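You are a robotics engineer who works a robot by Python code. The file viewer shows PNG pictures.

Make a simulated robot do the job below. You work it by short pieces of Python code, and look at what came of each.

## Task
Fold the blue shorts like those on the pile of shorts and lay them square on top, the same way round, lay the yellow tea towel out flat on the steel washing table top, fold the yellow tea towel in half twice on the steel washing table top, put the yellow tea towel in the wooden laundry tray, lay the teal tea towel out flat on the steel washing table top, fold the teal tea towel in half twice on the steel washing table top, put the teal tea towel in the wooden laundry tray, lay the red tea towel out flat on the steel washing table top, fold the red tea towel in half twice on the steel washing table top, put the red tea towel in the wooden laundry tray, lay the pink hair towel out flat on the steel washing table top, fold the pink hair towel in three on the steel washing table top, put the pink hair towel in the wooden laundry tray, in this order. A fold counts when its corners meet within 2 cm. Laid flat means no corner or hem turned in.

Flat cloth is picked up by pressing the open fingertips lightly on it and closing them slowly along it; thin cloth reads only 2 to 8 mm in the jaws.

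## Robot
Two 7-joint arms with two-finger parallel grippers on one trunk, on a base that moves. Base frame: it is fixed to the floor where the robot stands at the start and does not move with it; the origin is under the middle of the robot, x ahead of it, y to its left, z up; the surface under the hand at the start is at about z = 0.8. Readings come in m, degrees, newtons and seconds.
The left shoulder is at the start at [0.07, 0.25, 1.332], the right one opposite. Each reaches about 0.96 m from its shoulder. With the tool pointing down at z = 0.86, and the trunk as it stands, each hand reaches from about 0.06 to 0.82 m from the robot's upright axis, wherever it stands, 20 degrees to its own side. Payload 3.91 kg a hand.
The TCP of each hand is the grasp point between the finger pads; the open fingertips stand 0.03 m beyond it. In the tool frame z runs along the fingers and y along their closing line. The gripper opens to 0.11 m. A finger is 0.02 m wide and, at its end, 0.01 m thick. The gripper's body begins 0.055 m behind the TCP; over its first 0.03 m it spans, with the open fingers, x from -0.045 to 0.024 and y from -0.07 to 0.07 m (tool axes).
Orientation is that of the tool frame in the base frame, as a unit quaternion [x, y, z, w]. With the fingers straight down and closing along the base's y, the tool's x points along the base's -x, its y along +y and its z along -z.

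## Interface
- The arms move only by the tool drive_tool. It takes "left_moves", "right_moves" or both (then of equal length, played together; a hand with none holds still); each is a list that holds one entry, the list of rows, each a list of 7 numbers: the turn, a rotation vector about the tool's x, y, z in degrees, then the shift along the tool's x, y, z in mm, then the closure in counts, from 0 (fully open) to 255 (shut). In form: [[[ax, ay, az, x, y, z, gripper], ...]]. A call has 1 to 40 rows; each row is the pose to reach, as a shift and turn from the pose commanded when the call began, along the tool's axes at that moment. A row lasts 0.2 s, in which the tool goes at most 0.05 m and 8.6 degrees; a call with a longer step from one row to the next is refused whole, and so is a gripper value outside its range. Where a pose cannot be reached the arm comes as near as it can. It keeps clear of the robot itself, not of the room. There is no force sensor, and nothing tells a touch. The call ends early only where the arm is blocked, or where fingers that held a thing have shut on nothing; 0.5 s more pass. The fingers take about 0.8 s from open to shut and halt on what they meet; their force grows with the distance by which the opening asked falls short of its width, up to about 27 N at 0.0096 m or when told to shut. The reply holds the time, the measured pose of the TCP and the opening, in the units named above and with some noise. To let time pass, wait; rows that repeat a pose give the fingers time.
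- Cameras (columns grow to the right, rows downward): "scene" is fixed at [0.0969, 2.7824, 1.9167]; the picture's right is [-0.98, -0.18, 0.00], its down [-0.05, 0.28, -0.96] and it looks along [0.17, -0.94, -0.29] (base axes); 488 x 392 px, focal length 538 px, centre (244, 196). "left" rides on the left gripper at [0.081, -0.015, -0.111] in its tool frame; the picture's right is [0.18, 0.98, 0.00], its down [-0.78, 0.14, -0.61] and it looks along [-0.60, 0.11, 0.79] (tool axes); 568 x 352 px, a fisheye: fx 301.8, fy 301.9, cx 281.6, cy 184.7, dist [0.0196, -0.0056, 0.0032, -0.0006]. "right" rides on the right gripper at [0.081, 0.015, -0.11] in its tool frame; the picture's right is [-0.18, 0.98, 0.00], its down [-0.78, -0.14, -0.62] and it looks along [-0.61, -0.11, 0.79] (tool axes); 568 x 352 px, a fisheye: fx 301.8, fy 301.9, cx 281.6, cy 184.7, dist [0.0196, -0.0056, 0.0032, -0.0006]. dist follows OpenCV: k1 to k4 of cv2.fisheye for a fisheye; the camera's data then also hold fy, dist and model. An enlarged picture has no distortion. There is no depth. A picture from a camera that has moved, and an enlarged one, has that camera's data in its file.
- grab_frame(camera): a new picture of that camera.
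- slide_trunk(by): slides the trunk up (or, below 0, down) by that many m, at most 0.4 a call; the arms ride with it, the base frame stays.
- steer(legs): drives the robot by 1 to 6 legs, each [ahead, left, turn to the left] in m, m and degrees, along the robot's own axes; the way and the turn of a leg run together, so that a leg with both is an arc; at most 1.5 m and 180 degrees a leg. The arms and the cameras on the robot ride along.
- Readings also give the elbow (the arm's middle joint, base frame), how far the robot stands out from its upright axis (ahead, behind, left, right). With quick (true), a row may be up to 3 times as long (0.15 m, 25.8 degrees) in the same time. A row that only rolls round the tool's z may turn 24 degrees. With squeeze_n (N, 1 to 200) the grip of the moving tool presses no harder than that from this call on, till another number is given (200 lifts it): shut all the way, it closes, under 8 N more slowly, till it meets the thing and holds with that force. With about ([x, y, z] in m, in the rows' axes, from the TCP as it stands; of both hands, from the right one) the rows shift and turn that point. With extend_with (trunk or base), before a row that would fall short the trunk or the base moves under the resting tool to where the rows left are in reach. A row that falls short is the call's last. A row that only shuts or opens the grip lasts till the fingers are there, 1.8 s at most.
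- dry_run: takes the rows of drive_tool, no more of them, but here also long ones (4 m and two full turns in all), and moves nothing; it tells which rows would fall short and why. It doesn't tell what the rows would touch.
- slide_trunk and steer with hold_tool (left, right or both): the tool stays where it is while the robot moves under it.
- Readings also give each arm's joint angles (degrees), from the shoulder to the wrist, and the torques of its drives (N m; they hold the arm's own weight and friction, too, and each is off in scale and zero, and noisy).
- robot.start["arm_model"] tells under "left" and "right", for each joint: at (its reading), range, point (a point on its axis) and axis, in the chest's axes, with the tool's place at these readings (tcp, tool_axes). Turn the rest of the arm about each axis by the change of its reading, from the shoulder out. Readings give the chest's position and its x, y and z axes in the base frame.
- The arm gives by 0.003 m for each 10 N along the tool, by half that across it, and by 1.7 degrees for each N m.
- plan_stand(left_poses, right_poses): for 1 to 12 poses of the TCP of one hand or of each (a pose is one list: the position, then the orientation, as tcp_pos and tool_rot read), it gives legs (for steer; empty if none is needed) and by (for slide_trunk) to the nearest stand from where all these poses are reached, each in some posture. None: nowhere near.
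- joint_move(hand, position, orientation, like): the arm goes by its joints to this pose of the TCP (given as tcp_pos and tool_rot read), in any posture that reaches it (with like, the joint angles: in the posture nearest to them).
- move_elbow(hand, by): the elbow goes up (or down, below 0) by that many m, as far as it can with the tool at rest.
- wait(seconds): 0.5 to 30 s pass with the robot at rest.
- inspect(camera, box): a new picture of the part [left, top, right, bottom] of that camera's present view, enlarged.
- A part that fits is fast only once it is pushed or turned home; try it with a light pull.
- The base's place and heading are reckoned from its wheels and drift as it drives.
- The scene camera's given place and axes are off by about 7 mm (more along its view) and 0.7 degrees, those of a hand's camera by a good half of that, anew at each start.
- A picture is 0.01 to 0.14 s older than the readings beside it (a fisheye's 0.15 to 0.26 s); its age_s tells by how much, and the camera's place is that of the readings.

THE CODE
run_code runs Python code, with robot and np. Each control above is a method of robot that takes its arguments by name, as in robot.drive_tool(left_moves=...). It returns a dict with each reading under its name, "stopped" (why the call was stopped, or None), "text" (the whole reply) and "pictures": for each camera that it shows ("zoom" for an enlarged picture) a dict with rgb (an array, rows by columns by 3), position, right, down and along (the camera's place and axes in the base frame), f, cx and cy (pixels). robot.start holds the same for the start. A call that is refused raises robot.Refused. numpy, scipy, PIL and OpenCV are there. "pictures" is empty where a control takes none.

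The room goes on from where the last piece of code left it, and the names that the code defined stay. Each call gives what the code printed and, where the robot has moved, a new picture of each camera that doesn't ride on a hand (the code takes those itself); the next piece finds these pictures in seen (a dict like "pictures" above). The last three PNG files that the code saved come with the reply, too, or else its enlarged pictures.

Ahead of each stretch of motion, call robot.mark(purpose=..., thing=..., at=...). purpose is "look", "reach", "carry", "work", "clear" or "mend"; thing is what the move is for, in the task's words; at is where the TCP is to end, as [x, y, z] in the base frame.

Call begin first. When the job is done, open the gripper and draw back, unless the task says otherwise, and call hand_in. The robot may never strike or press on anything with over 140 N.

Request:
begin()

```text
The code runs in /workdir/runs/start0.
clock: 0.0
left_tcp_pos: [0.3787, 0.1861, 1.4099]
left_tool_rot: [-0.002, 1.0, 0.0, 0.002]
left_grip_width: 0.11
left_joint angles: [138.0, 47.9, -97.4, 121.8, 131.8, -97.4, 74.7]
left_joint torques: [15.36, -6.15, 6.67, -6.74, -0.17, 0.06, 0.18]
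left_elbow: [0.2609, 0.534, 1.5401]
right_tcp_pos: [0.4903, -0.1143, 1.3782]
right_tool_rot: [0.004, 1.0, 0.002, -0.001]
right_grip_width: 0.11
right_joint angles: [121.9, 34.4, -92.6, 105.8, -60.4, 97.3, -106.8]
right_joint torques: [20.66, -5.23, 9.11, -3.77, 0.0, -0.06, 0.27]
right_elbow: [0.36, -0.46, 1.5119]
trunk travel left (down, up): [-0.767, 0.173]
robot x, y, heading: [0.0002, -0.0013, -0.0]
stands out: [0.54, 0.29, 0.61, 0.52]
chest position: [0.0044, 0.0004, 1.3315]
chest axes: [[1.0, 0.0, -0.0034], [0.0, 1.0, -0.0003], [0.0034, 0.0003, 1.0]]
at 0 s; pictures: scene
```

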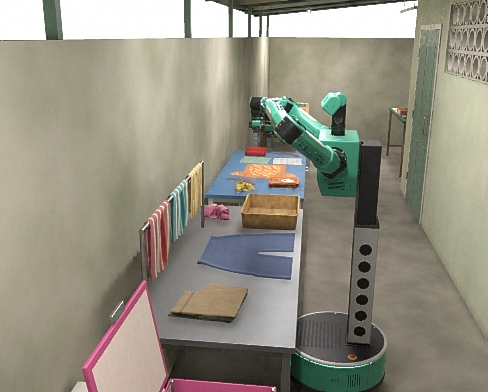

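```python
from PIL import Image
print(robot.start.keys())
print(robot.start['arm_model'])
def save(p,name,scale=1):
    im=Image.fromarray(p['rgb'])
    if scale!=1: im=im.resize((int(im.width*scale),int(im.height*scale)),Image.LANCZOS)
    im.save(name)
L=robot.grab_frame(camera='left'); R=robot.grab_frame(camera='right')
print(L['text']); print({k:v for k,v in L['pictures']['left'].items() if k!='rgb'})
save(L['pictures']['left'],'l.png',2); save(R['pictures']['right'],'r.png',2)
Z=robot.inspect(camera='scene',box=[130,150,330,350])
print({k:v for k,v in Z['pictures']['zoom'].items() if k!='rgb'}, Z['pictures']['zoom']['rgb'].shape)
save(Z['pictures']['zoom'],'z.png',1)
```

```text
dict_keys(['stopped', 'text', 'clock', 'left_tcp_pos', 'left_tool_rot', 'left_grip_width', 'left_joint angles', 'left_joint torques', 'left_elbow', 'right_tcp_pos', 'right_tool_rot', 'right_grip_width', 'right_joint angles', 'right_joint torques', 'right_elbow', 'trunk travel left (down, up)', 'robot x, y, heading', 'stands out', 'chest position', 'chest axes', 'pictures', 'arm_model'])
{'left': {'at': [137.99, 47.93, -97.41, 121.77, 131.84, -97.38, 74.73], 'range': [[-66.0, 170.0], [-23.0, 147.0], [-147.0, 147.0], [2.0, 144.0], [-164.0, 164.0], [-115.0, 115.0], [-172.0, 172.0]], 'point': [[0.0655, 0.1739, 0.0006], [0.0655, 0.2495, 0.0006], [0.1191, 0.3386, 0.0606], [0.256, 0.5331, 0.2097], [0.301, 0.4256, 0.2385], [0.3674, 0.1851, 0.2712], [0.3679, 0.1851, 0.2162]], 'axis': [[0.0, -1.0, -0.0003], [-0.7452, -0.0002, 0.6668], [-0.4468, -0.7421, -0.4996], [0.6752, 0.0866, -0.7325], [-0.2638, 0.9558, -0.1301], [-0.9636, -0.2672, -0.0092], [-0.0093, -0.0008, 1.0]], 'slides': [False, False, False, False, False, False, False], 'tcp': [0.3691, 0.1852, 0.0812], 'tool_axes': [[-0.9999, -0.004, -0.0094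], [-0.004, 1.0, 0.0008], [0.0093, 0.0008, -1.0]]}, 'right': {'at': [121.89, 34.41, -92.55, 105.77, -60.42, 97.34, -106.8], 'range': [[-66.0, 170.0], [-23.0, 147.0], [-147.0, 147.0], [2.0, 144.0], [-164.0, 164.0], [-115.0, 115.0], [-172.0, 172.0]], 'point': [[0.0655, -0.1749, 0.0005], [0.0655, -0.2505, 0.0005], [0.1494, -0.3183, 0.053], [0.3552, -0.4601, 0.1809], [0.4061, -0.3544, 0.2066], [0.4798, -0.1162, 0.2401], [0.4801, -0.116, 0.1851]], 'axis': [[0.0, -1.0, -0.0003], [0.5311, 0.0003, -0.8473], [0.6991, -0.5652, 0.438], [-0.5092, 0.0364, 0.8598], [0.2931, 0.9467, 0.1335], [-0.9551, 0.2963, -0.0042], [0.0057, 0.0043, -1.0]], 'slides': [False, False, False, False, False, False, False], 'tcp': [0.4809, -0.1154, 0.0501], 'tool_axes': [[-1.0, 0.0075, -0.0057], [0.0075, 1.0, 0.0044], [0.0057, 0.0043, -1.0]]}}
taken
{'position': array([0.2968, 0.1714, 1.5202]), 'right': array([-0.1819,  0.9833, -0.0012]), 'down': array([0.7729, 0.1438, 0.618 ]), 'along': array([ 0.6078,  0.1115, -0.7862]), 'f': 301.8, 'cx': 281.6, 'cy': 184.7, 'fy': 301.9, 'dist': array([ 0.0196, -0.0056,  0.0032, -0.0006]), 'model': 'fisheye', 'age_s': 0.213}
{'position': array([0.0969, 2.7824, 1.9167]), 'right': array([-0.9843, -0.1764,  0.    ]), 'down': array([-0.051 ,  0.2848, -0.9572]), 'along': array([ 0.1688, -0.9422, -0.2893]), 'f': 1055.5, 'cx': 271.4, 'cy': 90.2, 'age_s': 0.043} (392, 488, 3)
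at 0 s; pictures: l.png, r.png, z.png
```

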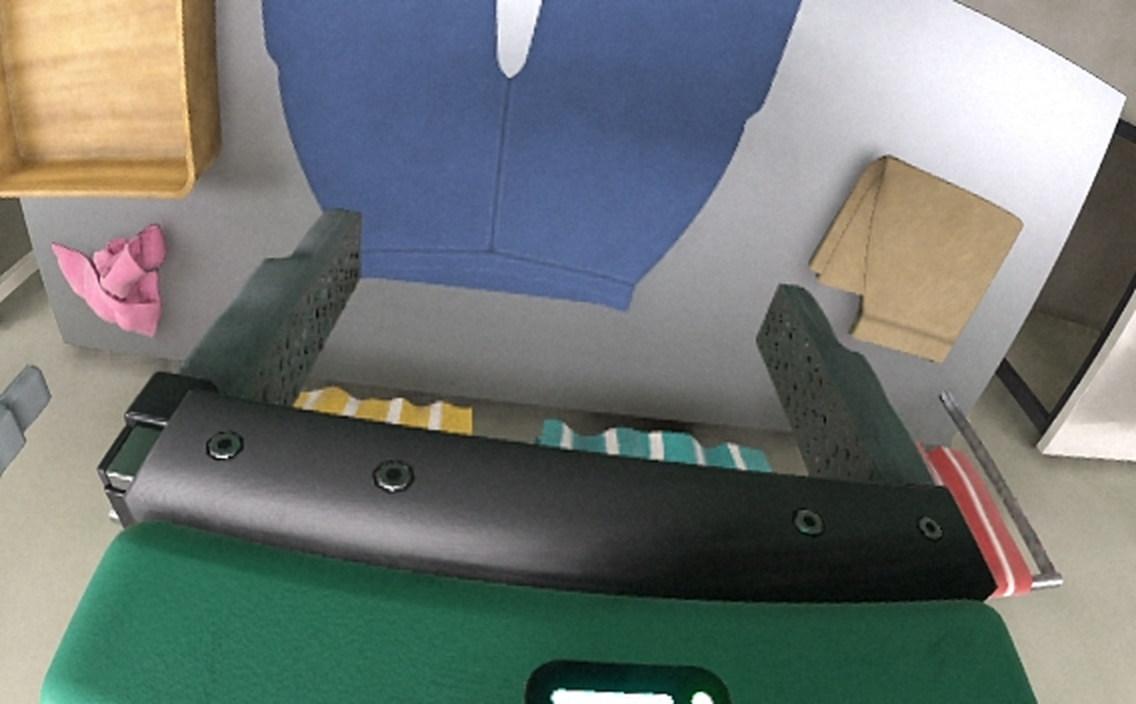

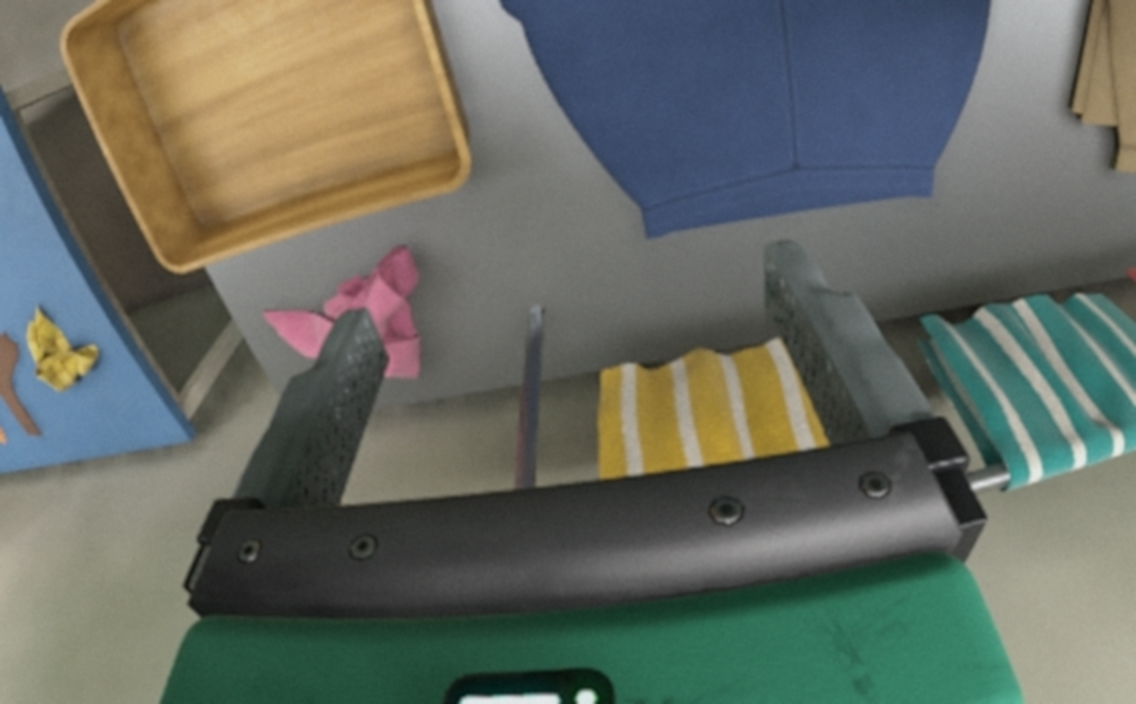

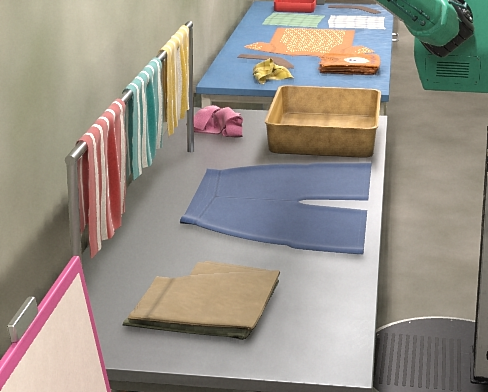

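```python
import cv2
from scipy.spatial.transform import Rotation as Rot
from PIL import ImageDraw
def cam_R(p): return np.array([p['right'],p['down'],p['along']],float)
def project(p,P):
    P=np.asarray(P,float); sh=P.shape[:-1]
    Q=(P.reshape(-1,3)-np.array(p['position']))@cam_R(p).T
    f=p['f']; fy=p.get('fy',f)
    if p.get('model')=='fisheye':
        r=np.hypot(Q[:,0],Q[:,1]); th=np.arctan2(r,Q[:,2]); k=p['dist']
        td=th*(1+k[0]*th**2+k[1]*th**4+k[2]*th**6+k[3]*th**8)
        s=td/np.maximum(r,1e-9)
        uv=np.stack([p['cx']+f*Q[:,0]*s,p['cy']+fy*Q[:,1]*s],1)
        uv[th>1.45]=-1e4
    else:
        uv=np.stack([p['cx']+f*Q[:,0]/Q[:,2],p['cy']+fy*Q[:,1]/Q[:,2]],1)
        uv[Q[:,2]<=0]=-1e4
    return uv.reshape(sh+(2,))
def ray(p,u,v):
    f=p['f']; fy=p.get('fy',f)
    x=(u-p['cx'])/f; y=(v-p['cy'])/fy
    if p.get('model')=='fisheye':
        td=np.hypot(x,y); k=p['dist']; th=td
        for _ in range(20):
            th=td/(1+k[0]*th**2+k[1]*th**4+k[2]*th**6+k[3]*th**8)
        d=np.array([x/max(td,1e-9)*np.sin(th),y/max(td,1e-9)*np.sin(th),np.cos(th)])
    else: d=np.array([x,y,1.])
    d=d@cam_R(p); return d/np.linalg.norm(d)
def onz(p,u,v,z):
    d=ray(p,u,v); o=np.array(p['position']); return o+d*(z-o[2])/d[2]
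def tri(obs):
    A=np.zeros((3,3)); b=np.zeros(3)
    for p,u,v in obs:
        d=ray(p,u,v); M=np.eye(3)-np.outer(d,d); A+=M; b+=M@np.array(p['position'])
    X=np.linalg.solve(A,b)
    return X,[round(float(np.linalg.norm(np.cross(X-np.array(p['position']),ray(p,u,v)))),4) for p,u,v in obs]
def ortho(p,z,xr,yr,res=0.001,name=None,grid=0.05):
    # top view: up=+x, left=+y
    xs=np.arange(xr[1],xr[0],-res); ys=np.arange(yr[1],yr[0],-res)
    X,Y=np.meshgrid(xs,ys,indexing='ij')
    uv=project(p,np.stack([X,Y,np.full_like(X,z)],-1)).astype(np.float32)
    im=cv2.remap(p['rgb'],uv[...,0],uv[...,1],cv2.INTER_CUBIC)
    if name:
        I=Image.fromarray(im).convert('RGB'); d=ImageDraw.Draw(I,'RGBA')
        if grid:
            for x in np.arange(np.ceil(xr[0]/grid)*grid,xr[1],grid):
                r=(xr[1]-x)/res; d.line([(0,r),(I.width,r)],fill=(255,255,255,60)); d.text((2,r-10),'%.2f'%x,fill=(255,255,0,255))
            for y in np.arange(np.ceil(yr[0]/grid)*grid,yr[1],grid):
                c=(yr[1]-y)/res; d.line([(c,0),(c,I.height)],fill=(255,255,255,60)); d.text((c+2,2),'%.2f'%y,fill=(255,255,0,255))
        I.save(name)
    return im
pl0=L['pictures']['left']; pr0=R['pictures']['right']; ps0=robot.grab_frame(camera='scene')['pictures']['scene']
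ortho(pl0,0.8,(0.1,1.15),(-0.75,1.1),0.0015,'ol.png',0.1)
ortho(pr0,0.8,(0.1,1.15),(-0.75,1.1),0.0015,'or.png',0.1)
zs0=Z['pictures']['zoom']
ortho(zs0,0.8,(0.1,1.15),(-0.75,1.1),0.0015,'os.png',0.1)
```

```text
at 0 s; pictures: ol.png, or.png, os.png
```

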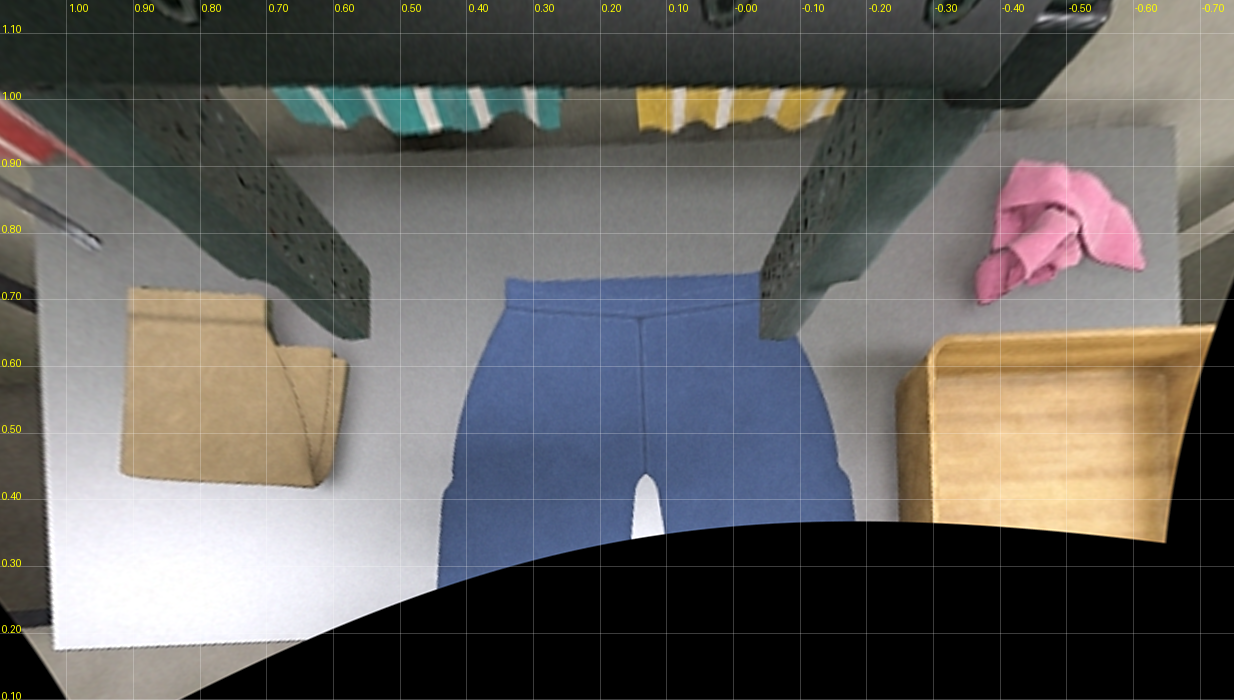

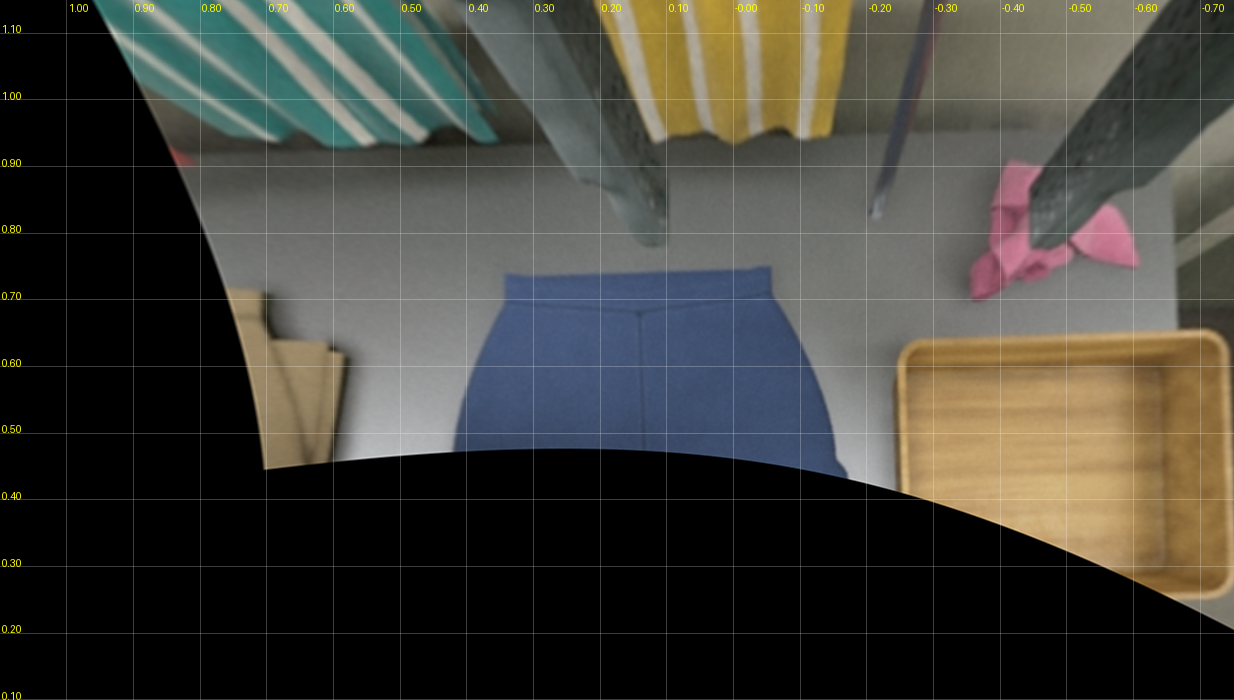

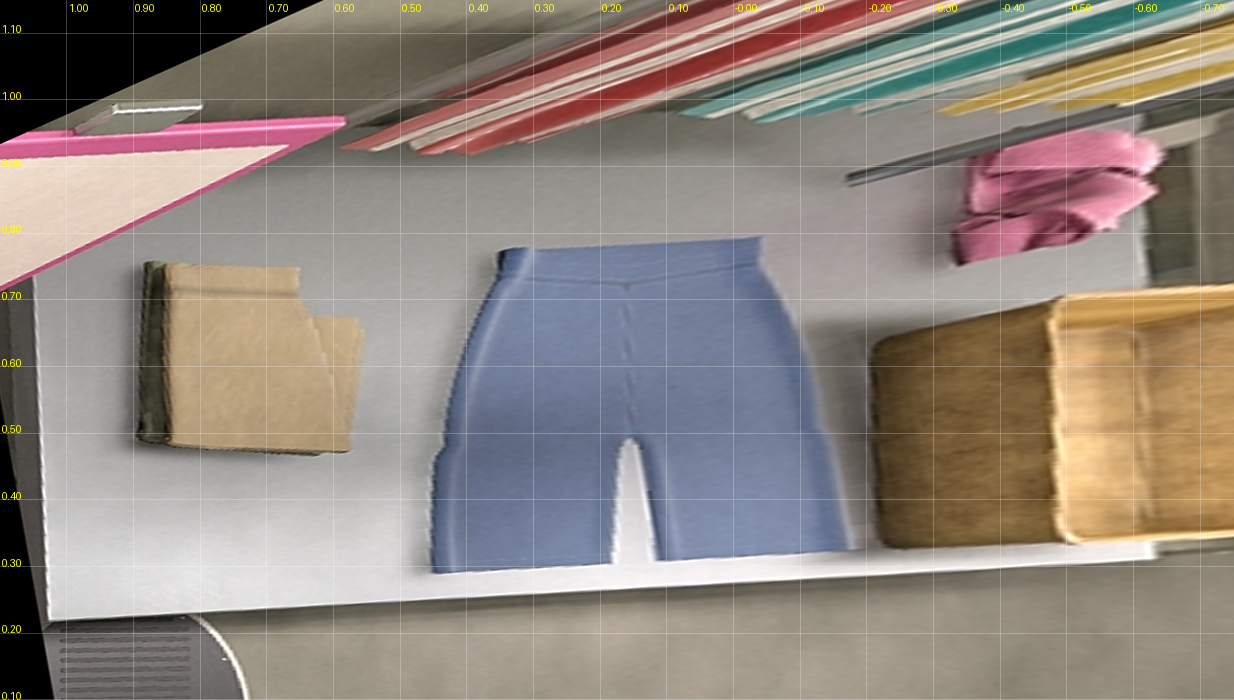

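```python
z1=robot.inspect(camera='scene',box=[165,270,255,335])['pictures']['zoom']; save(z1,'a.png',2)
z2=robot.inspect(camera='left',box=[395,65,525,195])['pictures']['zoom']; save(z2,'b.png',2)
z3=robot.inspect(camera='scene',box=[135,155,235,290])['pictures']['zoom']; save(z3,'c.png',2)
```

```text
at 0 s; pictures: a.png, b.png, c.png
```

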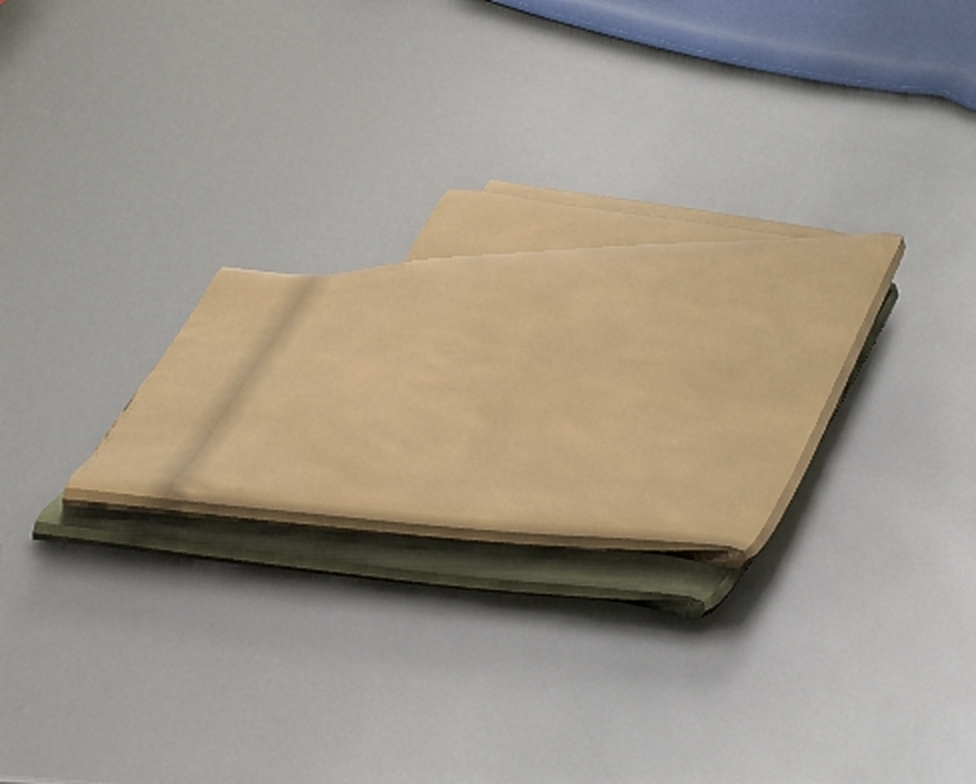

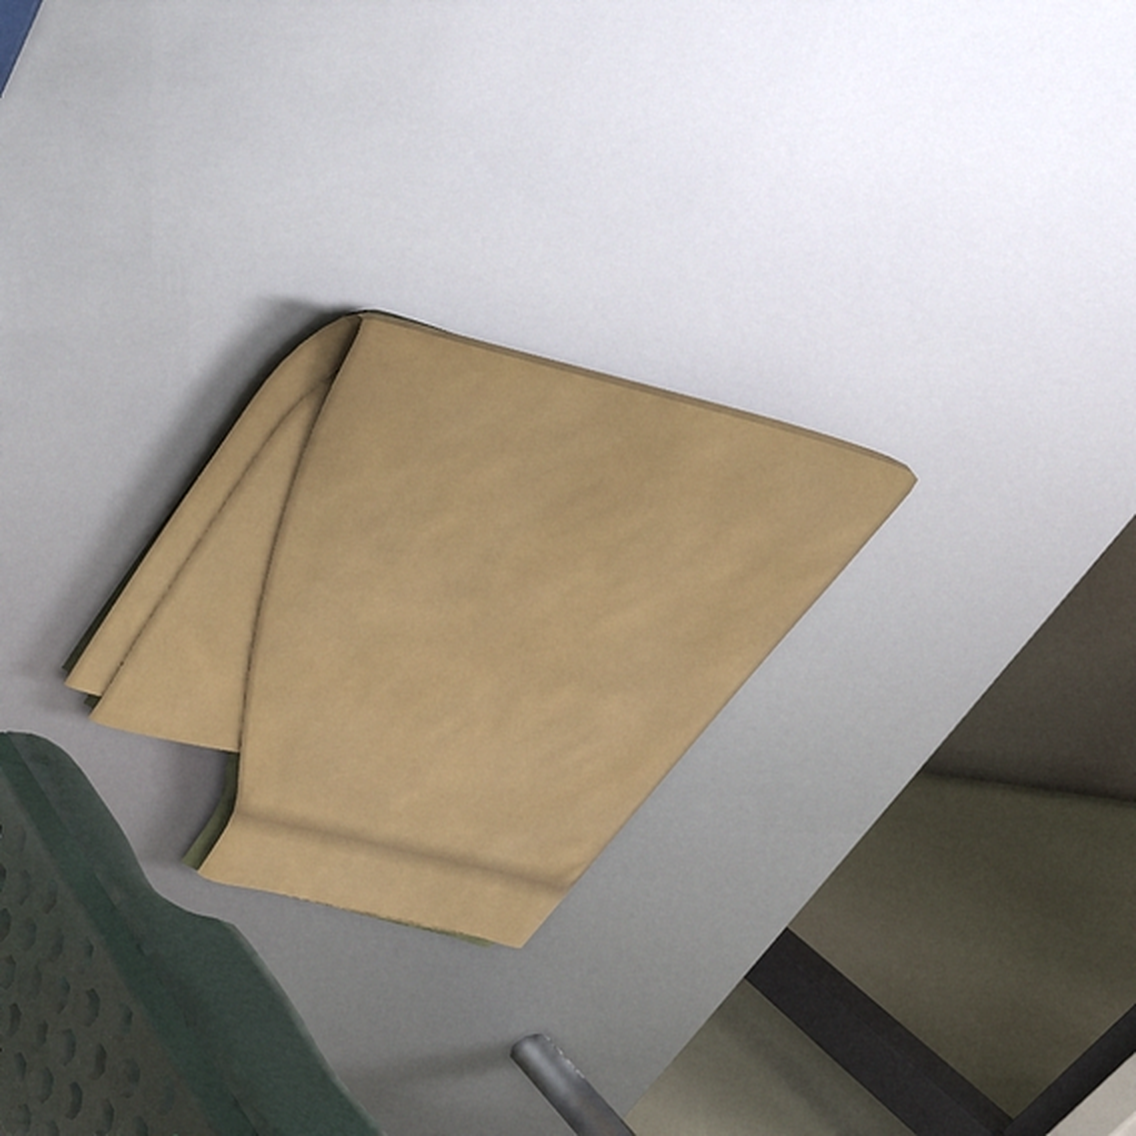

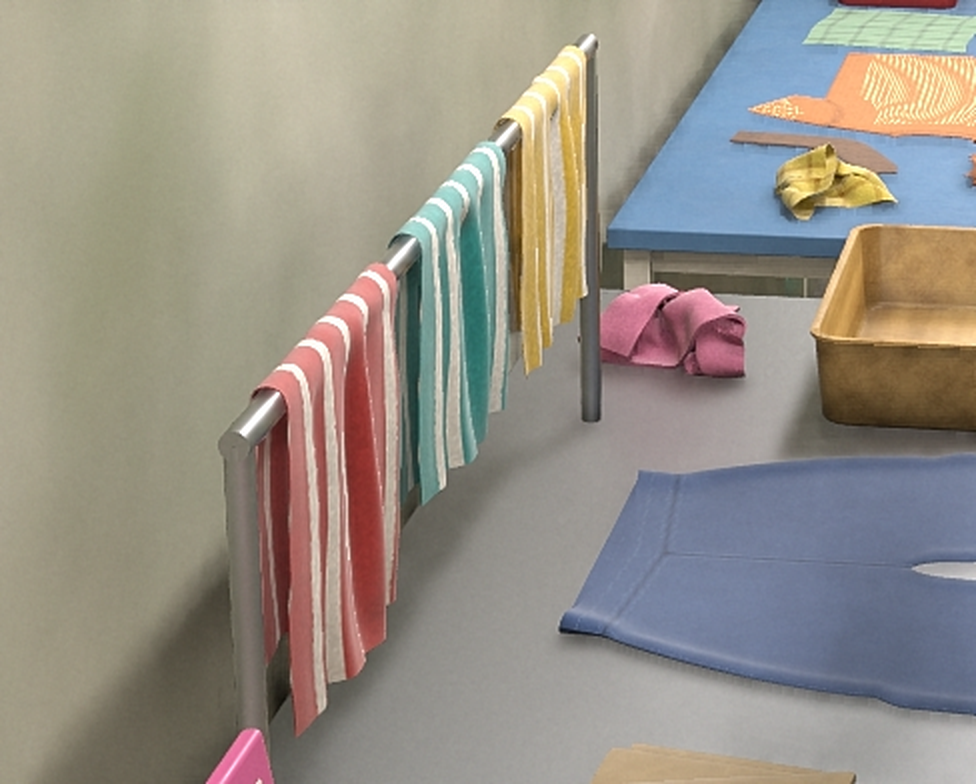

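```python
import time
z4=robot.inspect(camera='scene',box=[190,220,305,290])['pictures']['zoom']; save(z4,'a.png',2)
z5=robot.inspect(camera='left',box=[120,0,410,170])['pictures']['zoom']; save(z5,'b.png',2)
z6=robot.inspect(camera='right',box=[240,0,520,170])['pictures']['zoom']; save(z6,'c.png',2)
for z in (z1,z2,z3,z4,z5,z6): print({k:v for k,v in z.items() if k!='rgb'},z['rgb'].shape)
```

```text
{'position': array([0.0969, 2.7824, 1.9167]), 'right': array([-0.9843, -0.1764,  0.    ]), 'down': array([-0.051 ,  0.2848, -0.9572]), 'along': array([ 0.1688, -0.9422, -0.2893]), 'f': 2919.9, 'cx': 428.4, 'cy': -381.5, 'age_s': 0.043} (392, 488, 3)
{'position': array([0.2968, 0.1714, 1.5202]), 'right': array([-0.1819,  0.9833, -0.0012]), 'down': array([0.7729, 0.1438, 0.618 ]), 'along': array([ 0.6078,  0.1115, -0.7862]), 'f': 803.1, 'cx': -316.3, 'cy': 483.7, 'age_s': 0.213} (568, 568, 3)
{'position': array([0.0969, 2.7824, 1.9167]), 'right': array([-0.9843, -0.1764,  0.    ]), 'down': array([-0.051 ,  0.2848, -0.9572]), 'along': array([ 0.1688, -0.9422, -0.2893]), 'f': 1563.7, 'cx': 415.3, 'cy': 119.1, 'age_s': 0.043} (392, 488, 3)
{'position': array([0.0969, 2.7824, 1.9167]), 'right': array([-0.9843, -0.1764,  0.    ]), 'down': array([-0.051 ,  0.2848, -0.9572]), 'along': array([ 0.1688, -0.9422, -0.2893]), 'f': 2285.1, 'cx': 229.1, 'cy': -54.4, 'age_s': 0.043} (392, 488, 3)
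{'position': array([0.2968, 0.1714, 1.5202]), 'right': array([-0.1819,  0.9833, -0.0012]), 'down': array([0.7729, 0.1438, 0.618 ]), 'along': array([ 0.6078,  0.1115, -0.7862]), 'f': 472.3, 'cx': 322.6, 'cy': 479.7, 'age_s': 0.213} (568, 568, 3)
{'position': array([ 0.4102, -0.0988,  1.4878]), 'right': array([0.1857, 0.9826, 0.0029]), 'down': array([ 0.7746, -0.1482,  0.6148]), 'along': array([ 0.6045, -0.1119, -0.7887]), 'f': 422.4, 'cx': 66.4, 'cy': 488.3, 'age_s': 0.201} (568, 568, 3)
at 0 s; pictures: a.png, b.png, c.png
```

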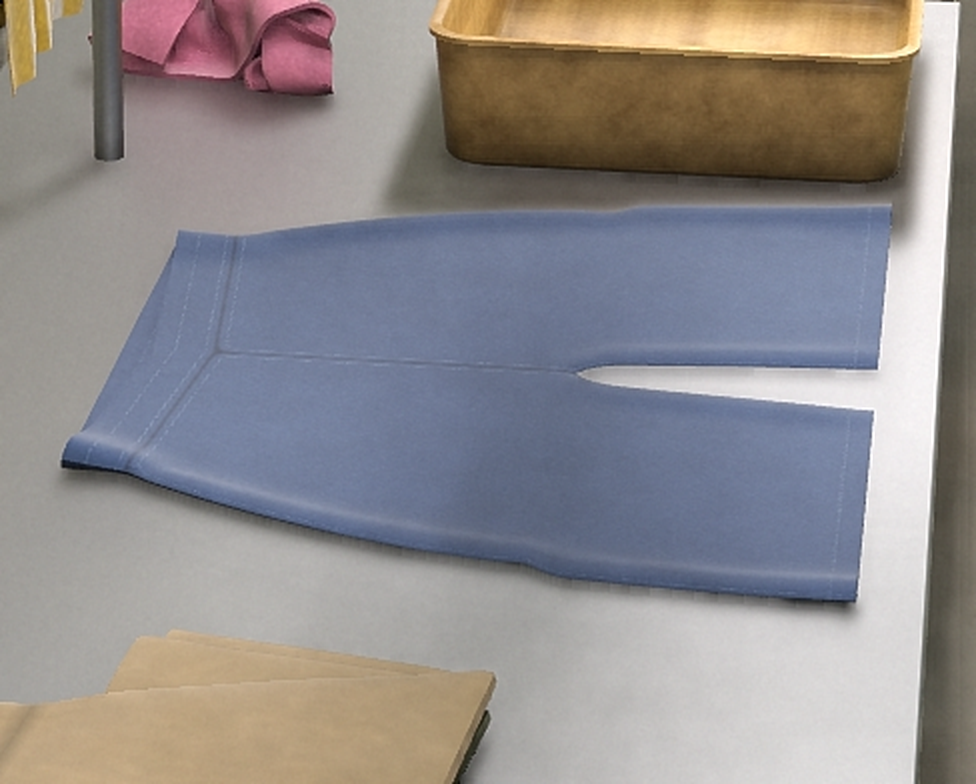

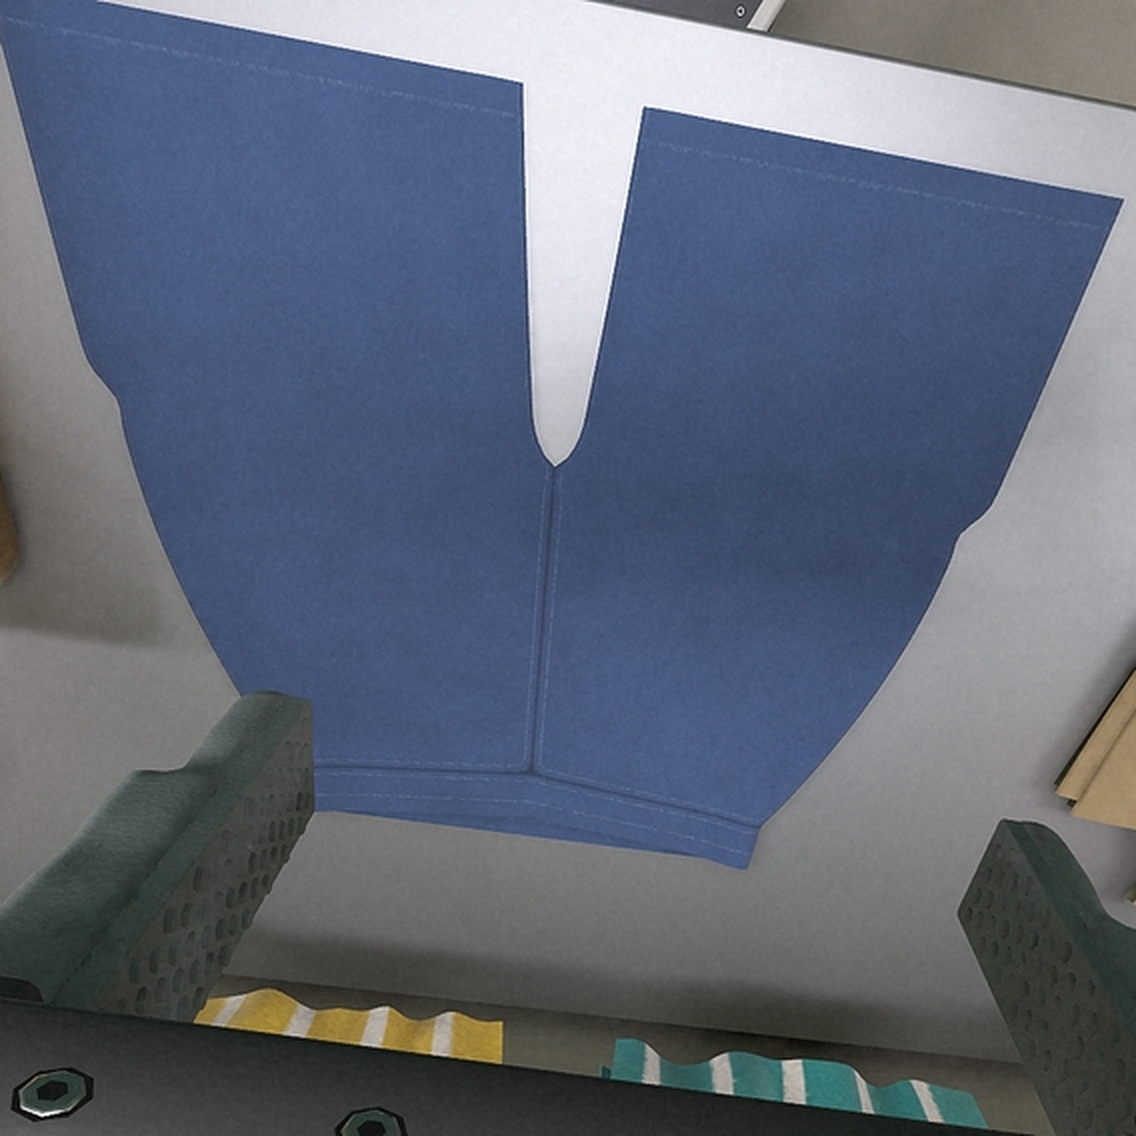

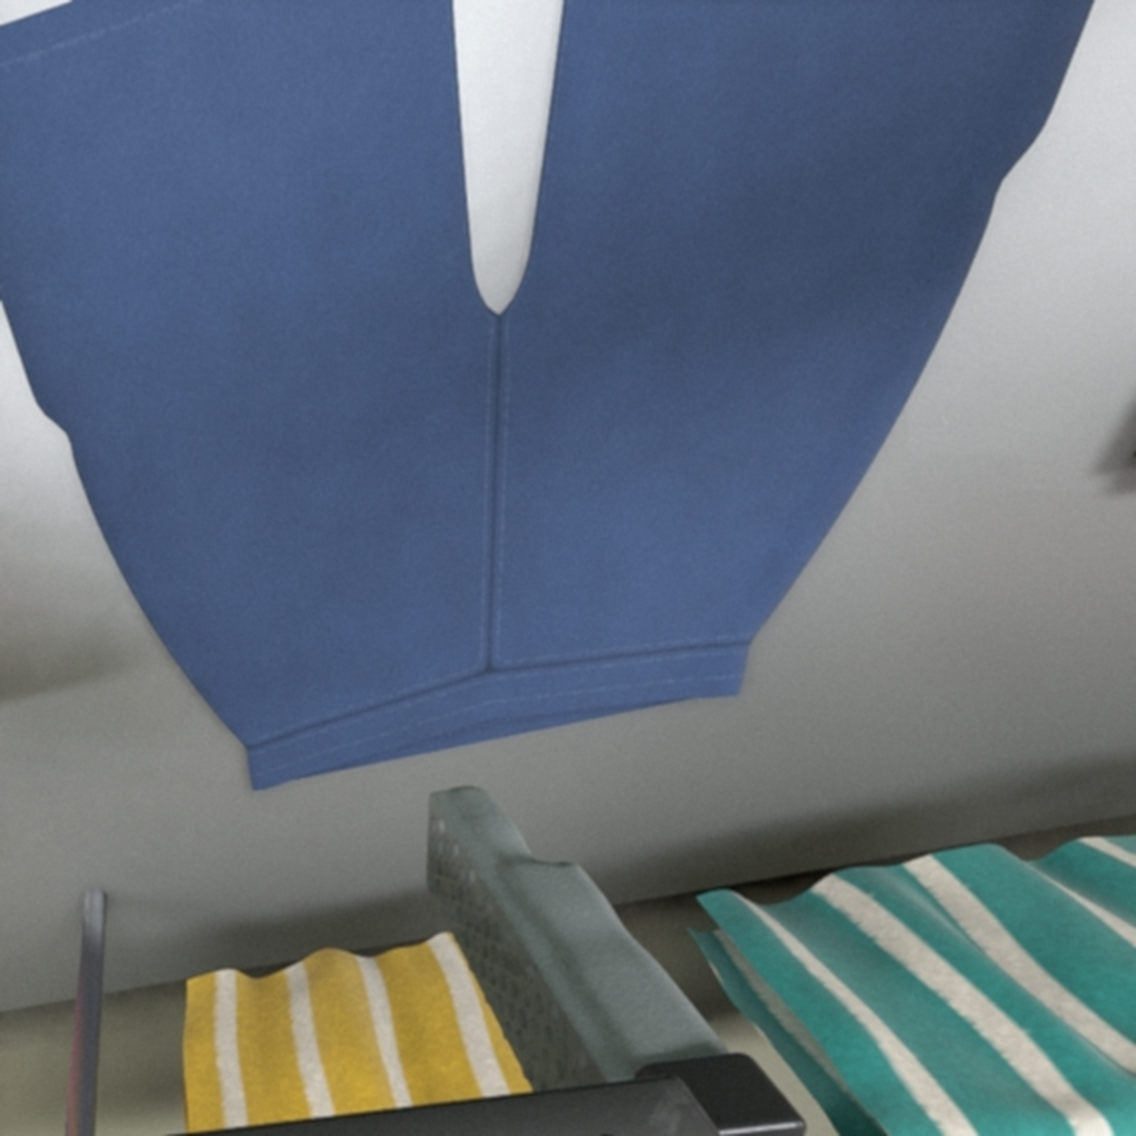

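```python
from scipy.optimize import least_squares
for z in (z1,z3,z4,zs0,ps0): z['cam']='scene'
for z in (z2,z5,pl0): z['cam']='left'
for z in (z6,pr0): z['cam']='right'
OBS={}
def add(name,p,u,v,s=2): OBS.setdefault(name,[]).append((p,(u+0.5)/s-0.5,(v+0.5)/s-0.5))
for n,(u,v) in dict(crotch=(555,466),V=(535,771),wL=(746,868),hLo=(1123,199),hLi=(645,107),hRi=(523,83),nL=(957,540),nR=(120,402)).items(): add(n,z5,u,v)
for n,(u,v) in dict(crotch=(498,315),V=(490,667),wL=(739,695),wR=(254,789),nL=(1001,181),nR=(68,434),postR=(95,897)).items(): add(n,z6,u,v)
for n,(u,v) in dict(crotch=(577,373),V=(218,352),wL=(63,462),wR=(178,232),hLo=(856,598),hLi=(873,411),hRi=(878,367),nL=(527,560),postR=(109,155)).items(): add(n,z4,u,v)
for n,(u,v) in dict(pWl=(521,946),pWr=(200,874),pFl=(915,480),pFr=(362,318),pH1=(90,719),pH2=(66,685)).items(): add(n,z2,u,v)
for n,(u,v) in dict(pWl=(65,490),pWr=(221,268),pFl=(748,550),pFr=(903,237),pH1=(448,191),pH2=(490,181)).items(): add(n,z1,u,v)
CAL={c:np.zeros(6) for c in ('scene','left','right')}
def corr(p,cal=None):
    c=(cal or CAL)[p['cam']]; q=dict(p); Rm=cam_R(p)
    q['position']=np.array(p['position'])+c[3:]@Rm
    R2=Rot.from_rotvec(c[:3]).as_matrix().T@Rm
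    q['right'],q['down'],q['along']=R2; return q
def bundle(OBS,extra=None):
    names=[n for n in OBS if len(OBS[n])>=2]
    X0=np.array([tri([(corr(p),u,v) for p,u,v in OBS[n]])[0] for n in names])
    cams=['scene','left','right']
    sig={'scene':[np.radians(.5)]*3+[.005,.005,.01],'left':[np.radians(.3)]*3+[.003]*3,'right':[np.radians(.3)]*3+[.003]*3}
    def res(x):
        cal={c:x[6*i:6*i+6] for i,c in enumerate(cams)}; X=x[18:].reshape(-1,3); r=[]
        for n,P in zip(names,X):
            for p,u,v in OBS[n]:
                q=corr(p,cal); d=ray(q,u,v); e=P-q['position']; r+=list(np.cross(e,d)/0.0015)
        for c in cams: r+=list(cal[c]/sig[c])
        if extra: r+=extra(dict(zip(names,X)),cal)
        return np.array(r)
    s=least_squares(res,np.concatenate([CAL[c] for c in cams]+[X0.ravel()]),loss='soft_l1')
    for i,c in enumerate(cams): CAL[c]=s.x[6*i:6*i+6]
    return dict(zip(names,s.x[18:].reshape(-1,3)))
np.set_printoptions(precision=4,suppress=True,linewidth=150)
PT=bundle(OBS)
for c in CAL: print(c,np.degrees(CAL[c][:3]),CAL[c][3:])
for n in PT: print(n,PT[n],tri([(corr(p),u,v) for p,u,v in OBS[n]])[1])
```

```text
scene [0.2198 1.0272 0.0995] [ 0.0002 -0.0013 -0.0023]
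left [-0.1718 -0.0955 -0.0668] [-0.0012  0.0006  0.0036]
right [ 0.1848  0.0981 -0.2724] [ 0.0003 -0.0011 -0.0028]
crotch [0.4446 0.1322 0.8055] [0.0006, 0.0014, 0.0008]
V [0.6723 0.1434 0.8083] [0.001, 0.001, 0.0004]
wL [0.7276 0.338  0.8145] [0.0015, 0.001, 0.0024]
hLo [0.244  0.4406 0.8106] [0.0006, 0.0006]
hLi [0.2549 0.1596 0.8047] [0.0006, 0.0006]
hRi [0.2571 0.0913 0.8059] [0.0002, 0.0002]
nL [0.4356 0.4178 0.8089] [0.0025, 0.0005, 0.002]
nR [ 0.4583 -0.1518  0.8081] [0.0004, 0.0004]
wR [ 0.7411 -0.0521  0.8119] [0.0007, 0.0007]
postR [ 0.8274 -0.2114  0.8054] [0.0003, 0.0003]
pWl [0.7043 0.873  0.8318] [0.0003, 0.0003]
pWr [0.6943 0.682  0.8303] [0.0006, 0.0006]
pFl [0.4403 0.8801 0.8346] [0.0002, 0.0002]
pFr [0.4233 0.6081 0.8307] [0.0004, 0.0004]
pH1 [0.6213 0.5868 0.8254] [0.0004, 0.0004]
pH2 [0.6073 0.5686 0.8226] [0.0003, 0.0003]
at 0 s; pictures: none, as the robot has not moved
```

```python
def insp(cam,box,name=None,s=2):
    z=robot.inspect(camera=cam,box=[int(b) for b in box])['pictures']['zoom']; z['cam']=cam
    if name: save(z,name,s)
    return z
def grab(cam,name=None,s=2):
    z=robot.grab_frame(camera=cam)['pictures'][cam]; z['cam']=cam
    if name: save(z,name,s)
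    return z
def onplane(p,u,v,P0,n,s=2):
    q=corr(p); d=ray(q,(u+.5)/s-.5,(v+.5)/s-.5); o=q['position']; return o+d*np.dot(np.array(P0)-o,n)/np.dot(d,n)
def Z_(p,u,v,z,s=2): return onplane(p,u,v,[0,0,z],np.array([0,0,1.]),s)
pL=Z_(z2,533,1047,0.80); pR=Z_(z3,591,417,0.80); print(pL,pR,Z_(z6,95,897,0.80))
dr=(pL-pR)/np.linalg.norm(pL-pR); nr=np.cross(dr,[0,0,1]); print(dr,nr)
print('tops',onplane(z3,587,42,pR,dr),onplane(z3,233,440,pL,dr))
z7=insp('scene',[170,155,215,240],'a.png'); z8=insp('scene',[138,195,183,285],'b.png'); z9=insp('right',[20,0,280,220],'c.png')
```

```text
[0.7899 0.9592 0.8   ] [ 0.8334 -0.2317  0.8   ] [ 0.8303 -0.2123  0.8   ]
[-0.0364  0.9993  0.    ] [ 0.9993  0.0364 -0.    ]
tops [ 0.8299 -0.2319  1.2036] [0.7815 0.9589 1.2112]
at 0 s; pictures: a.png, b.png, c.png
```

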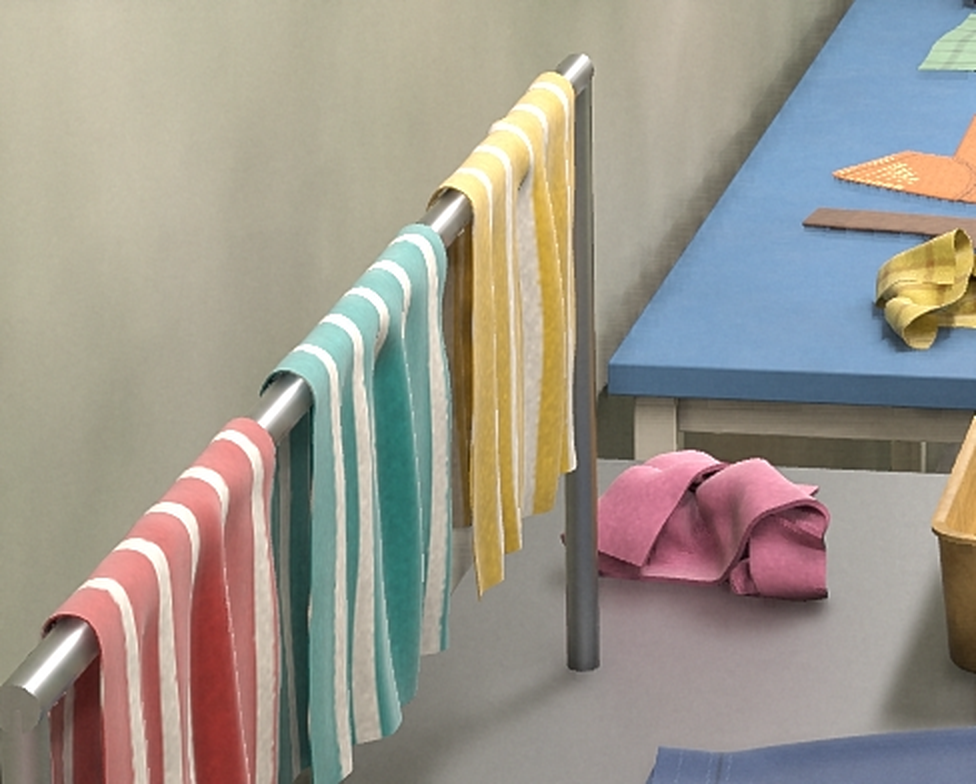

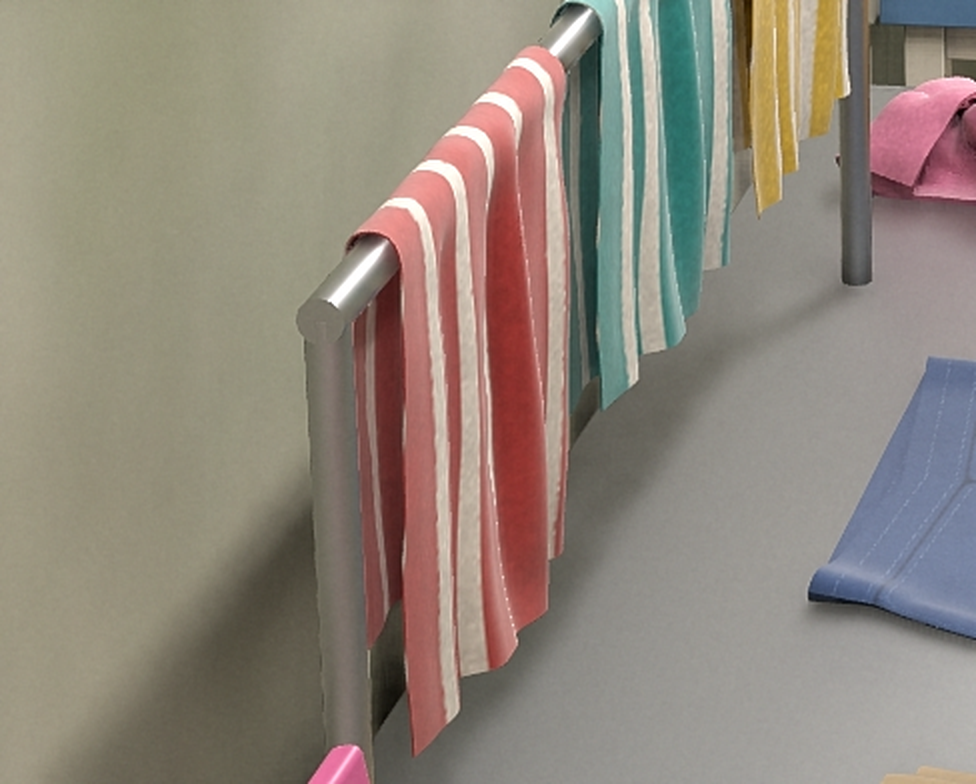

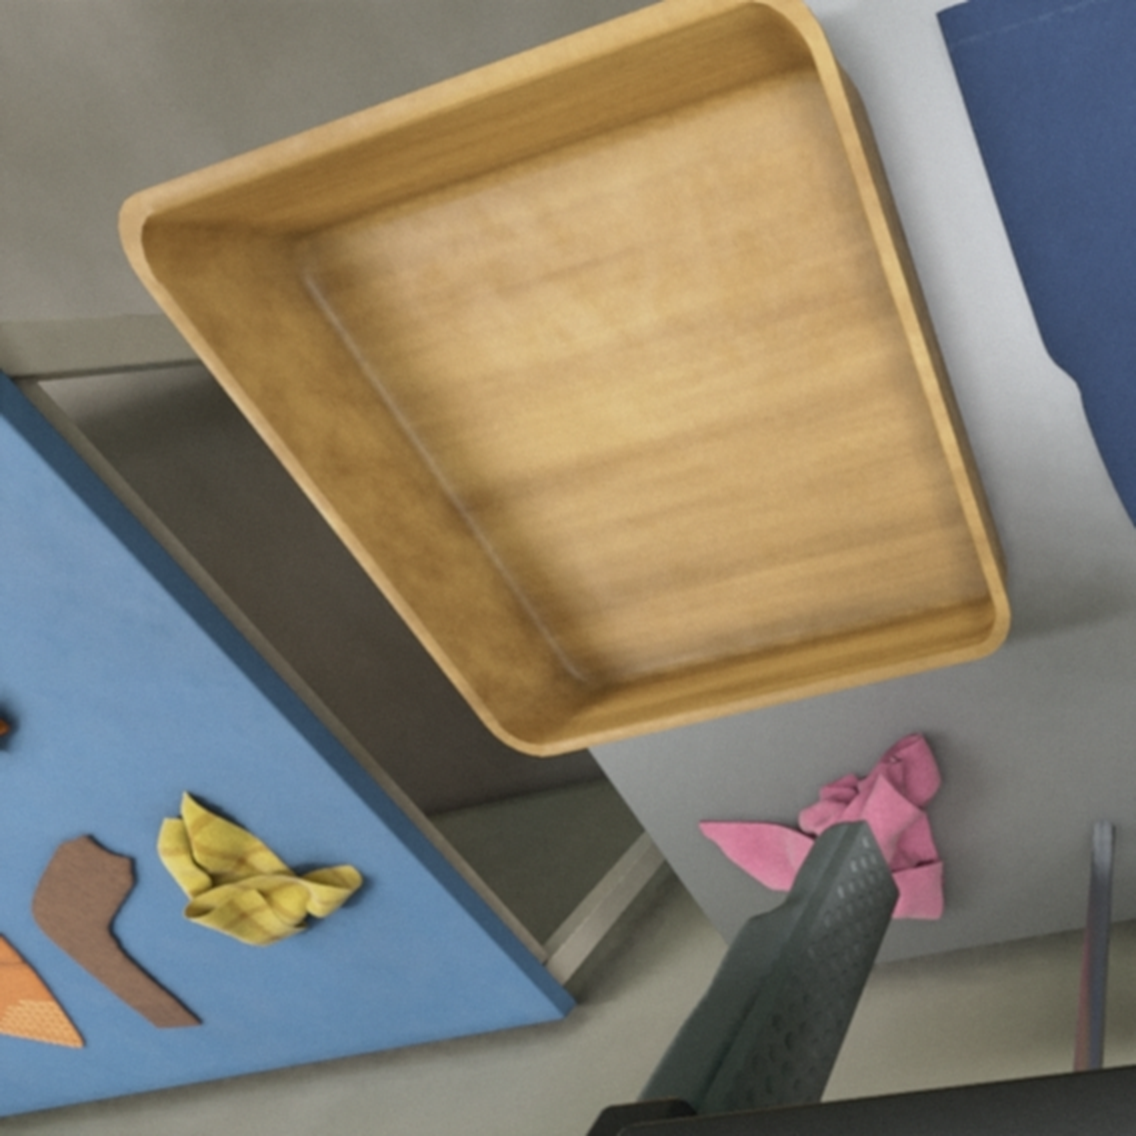

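```python
# towel corners by triangulation
def T(*o):
    X,e=tri([(corr(p),(u+.5)/2-.5,(v+.5)/2-.5) for p,u,v in o]); return X,e
print('yellow front L',T((z5,503,1022),(z6,453,934),(z7,480,598)))
print('yellow front R',T((z6,188,980),(z7,575,468)))
print('teal front R',T((z5,617,1040),(z6,699,894),(z8,731,262)))
print('teal back R',T((z5,604,1068),(z6,690,930)))
RP=np.array([0.8295,-0.2123,0]); 
for n,(z,u,v,off) in dict(redL=(z8,413,756,-.02),redR=(z8,565,553,-.02),redbackL=(z8,369,648,.012),tealL=(z8,603,409,-.02),yL=(z7,480,598,-.02),yback=(z7,455,527,.012)).items():
    print(n,onplane(z,u,v,RP+nr*off,nr))
for n,(z,u,v) in dict(redTL=(z8,368,230),redTR=(z8,535,46),tealTL=(z7,285,368),tealTR=(z7,420,224),yTL=(z7,452,187),yTR=(z7,555,71)).items():
    print(n,Z_(z,u,v,1.219))
# tray
print('tray rim',T((z9,1000,645),(z4,433,35)),T((z9,805,5),(z4,920,50)))
for zz in (0.91,0.92):
  print([Z_(z9,u,v,zz) for u,v in ((1003,645),(805,0),(122,203),(530,755))])
print([Z_(z9,u,v,0.81) for u,v in ((985,595),(810,62),(295,240),(590,690))])
print('hRo',Z_(z9,938,14,0.808))
print('table',Z_(z5,585,0,.8),Z_(z5,1135,105,.8),Z_(z9,590,750,.8),Z_(z9,725,940,.8),Z_(z9,880,965,.8),Z_(z9,1135,917,.8))
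```

```text
yellow front L (array([0.8181, 0.1122, 0.9556]), [0.0369, 0.0337, 0.0104])
yellow front R (array([ 0.8119, -0.1286,  0.9693]), [0.002, 0.002])
teal front R (array([0.7956, 0.2388, 0.9809]), [0.0029, 0.0007, 0.0022])
teal back R (array([0.8176, 0.2317, 0.9933]), [0.0012, 0.0012])
redL [0.7688 0.9033 0.9747]
redR [0.7787 0.632  0.9599]
redbackL [0.8023 0.8621 1.0077]
tealL [0.7818 0.5466 1.006 ]
yL [0.7957 0.1657 0.9827]
yback [0.8306 0.0878 0.9983]
redTL [0.7879 0.8746 1.219 ]
redTR [0.7975 0.5896 1.219 ]
tealTL [0.8016 0.5052 1.219 ]
tealTR [0.8089 0.223  1.219 ]
yTL [0.8126 0.1406 1.219 ]
yTR [ 0.8238 -0.1519  1.219 ]
tray rim (array([ 0.5984, -0.2369,  0.9006]), [0.001, 0.001]) (array([ 0.265 , -0.2416,  0.9041]), [0.0102, 0.0102])
[array([ 0.5968, -0.2326,  0.91  ]), array([ 0.2752, -0.2375,  0.91  ]), array([ 0.2784, -0.6306,  0.91  ]), array([ 0.6138, -0.6222,  0.91  ])]
[array([ 0.5935, -0.2303,  0.92  ]), array([ 0.2775, -0.2351,  0.92  ]), array([ 0.2806, -0.6214,  0.92  ]), array([ 0.6102, -0.6132,  0.92  ])]
[array([ 0.587 , -0.2586,  0.81  ]), array([ 0.2759, -0.2693,  0.81  ]), array([ 0.2915, -0.6298,  0.81  ]), array([ 0.6024, -0.6216,  0.81  ])]
hRo [ 0.2707 -0.1896  0.808 ]
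table [0.2178 0.1201 0.8   ] [0.203  0.4311 0.8   ] [ 0.6584 -0.6637  0.8   ] [ 0.8951 -0.6529  0.8   ] [ 0.9612 -0.4986  0.8   ] [ 0.9456 -0.2021  0.8   ]
at 0 s; pictures: none, as the robot has not moved
```

```python
za=insp('scene',[235,85,315,160],'a.png'); zb=insp('scene',[240,280,400,392],'b.png'); zc=insp('scene',[230,80,400,240],'c.png')
```

```text
at 0 s; pictures: a.png, b.png, c.png
```

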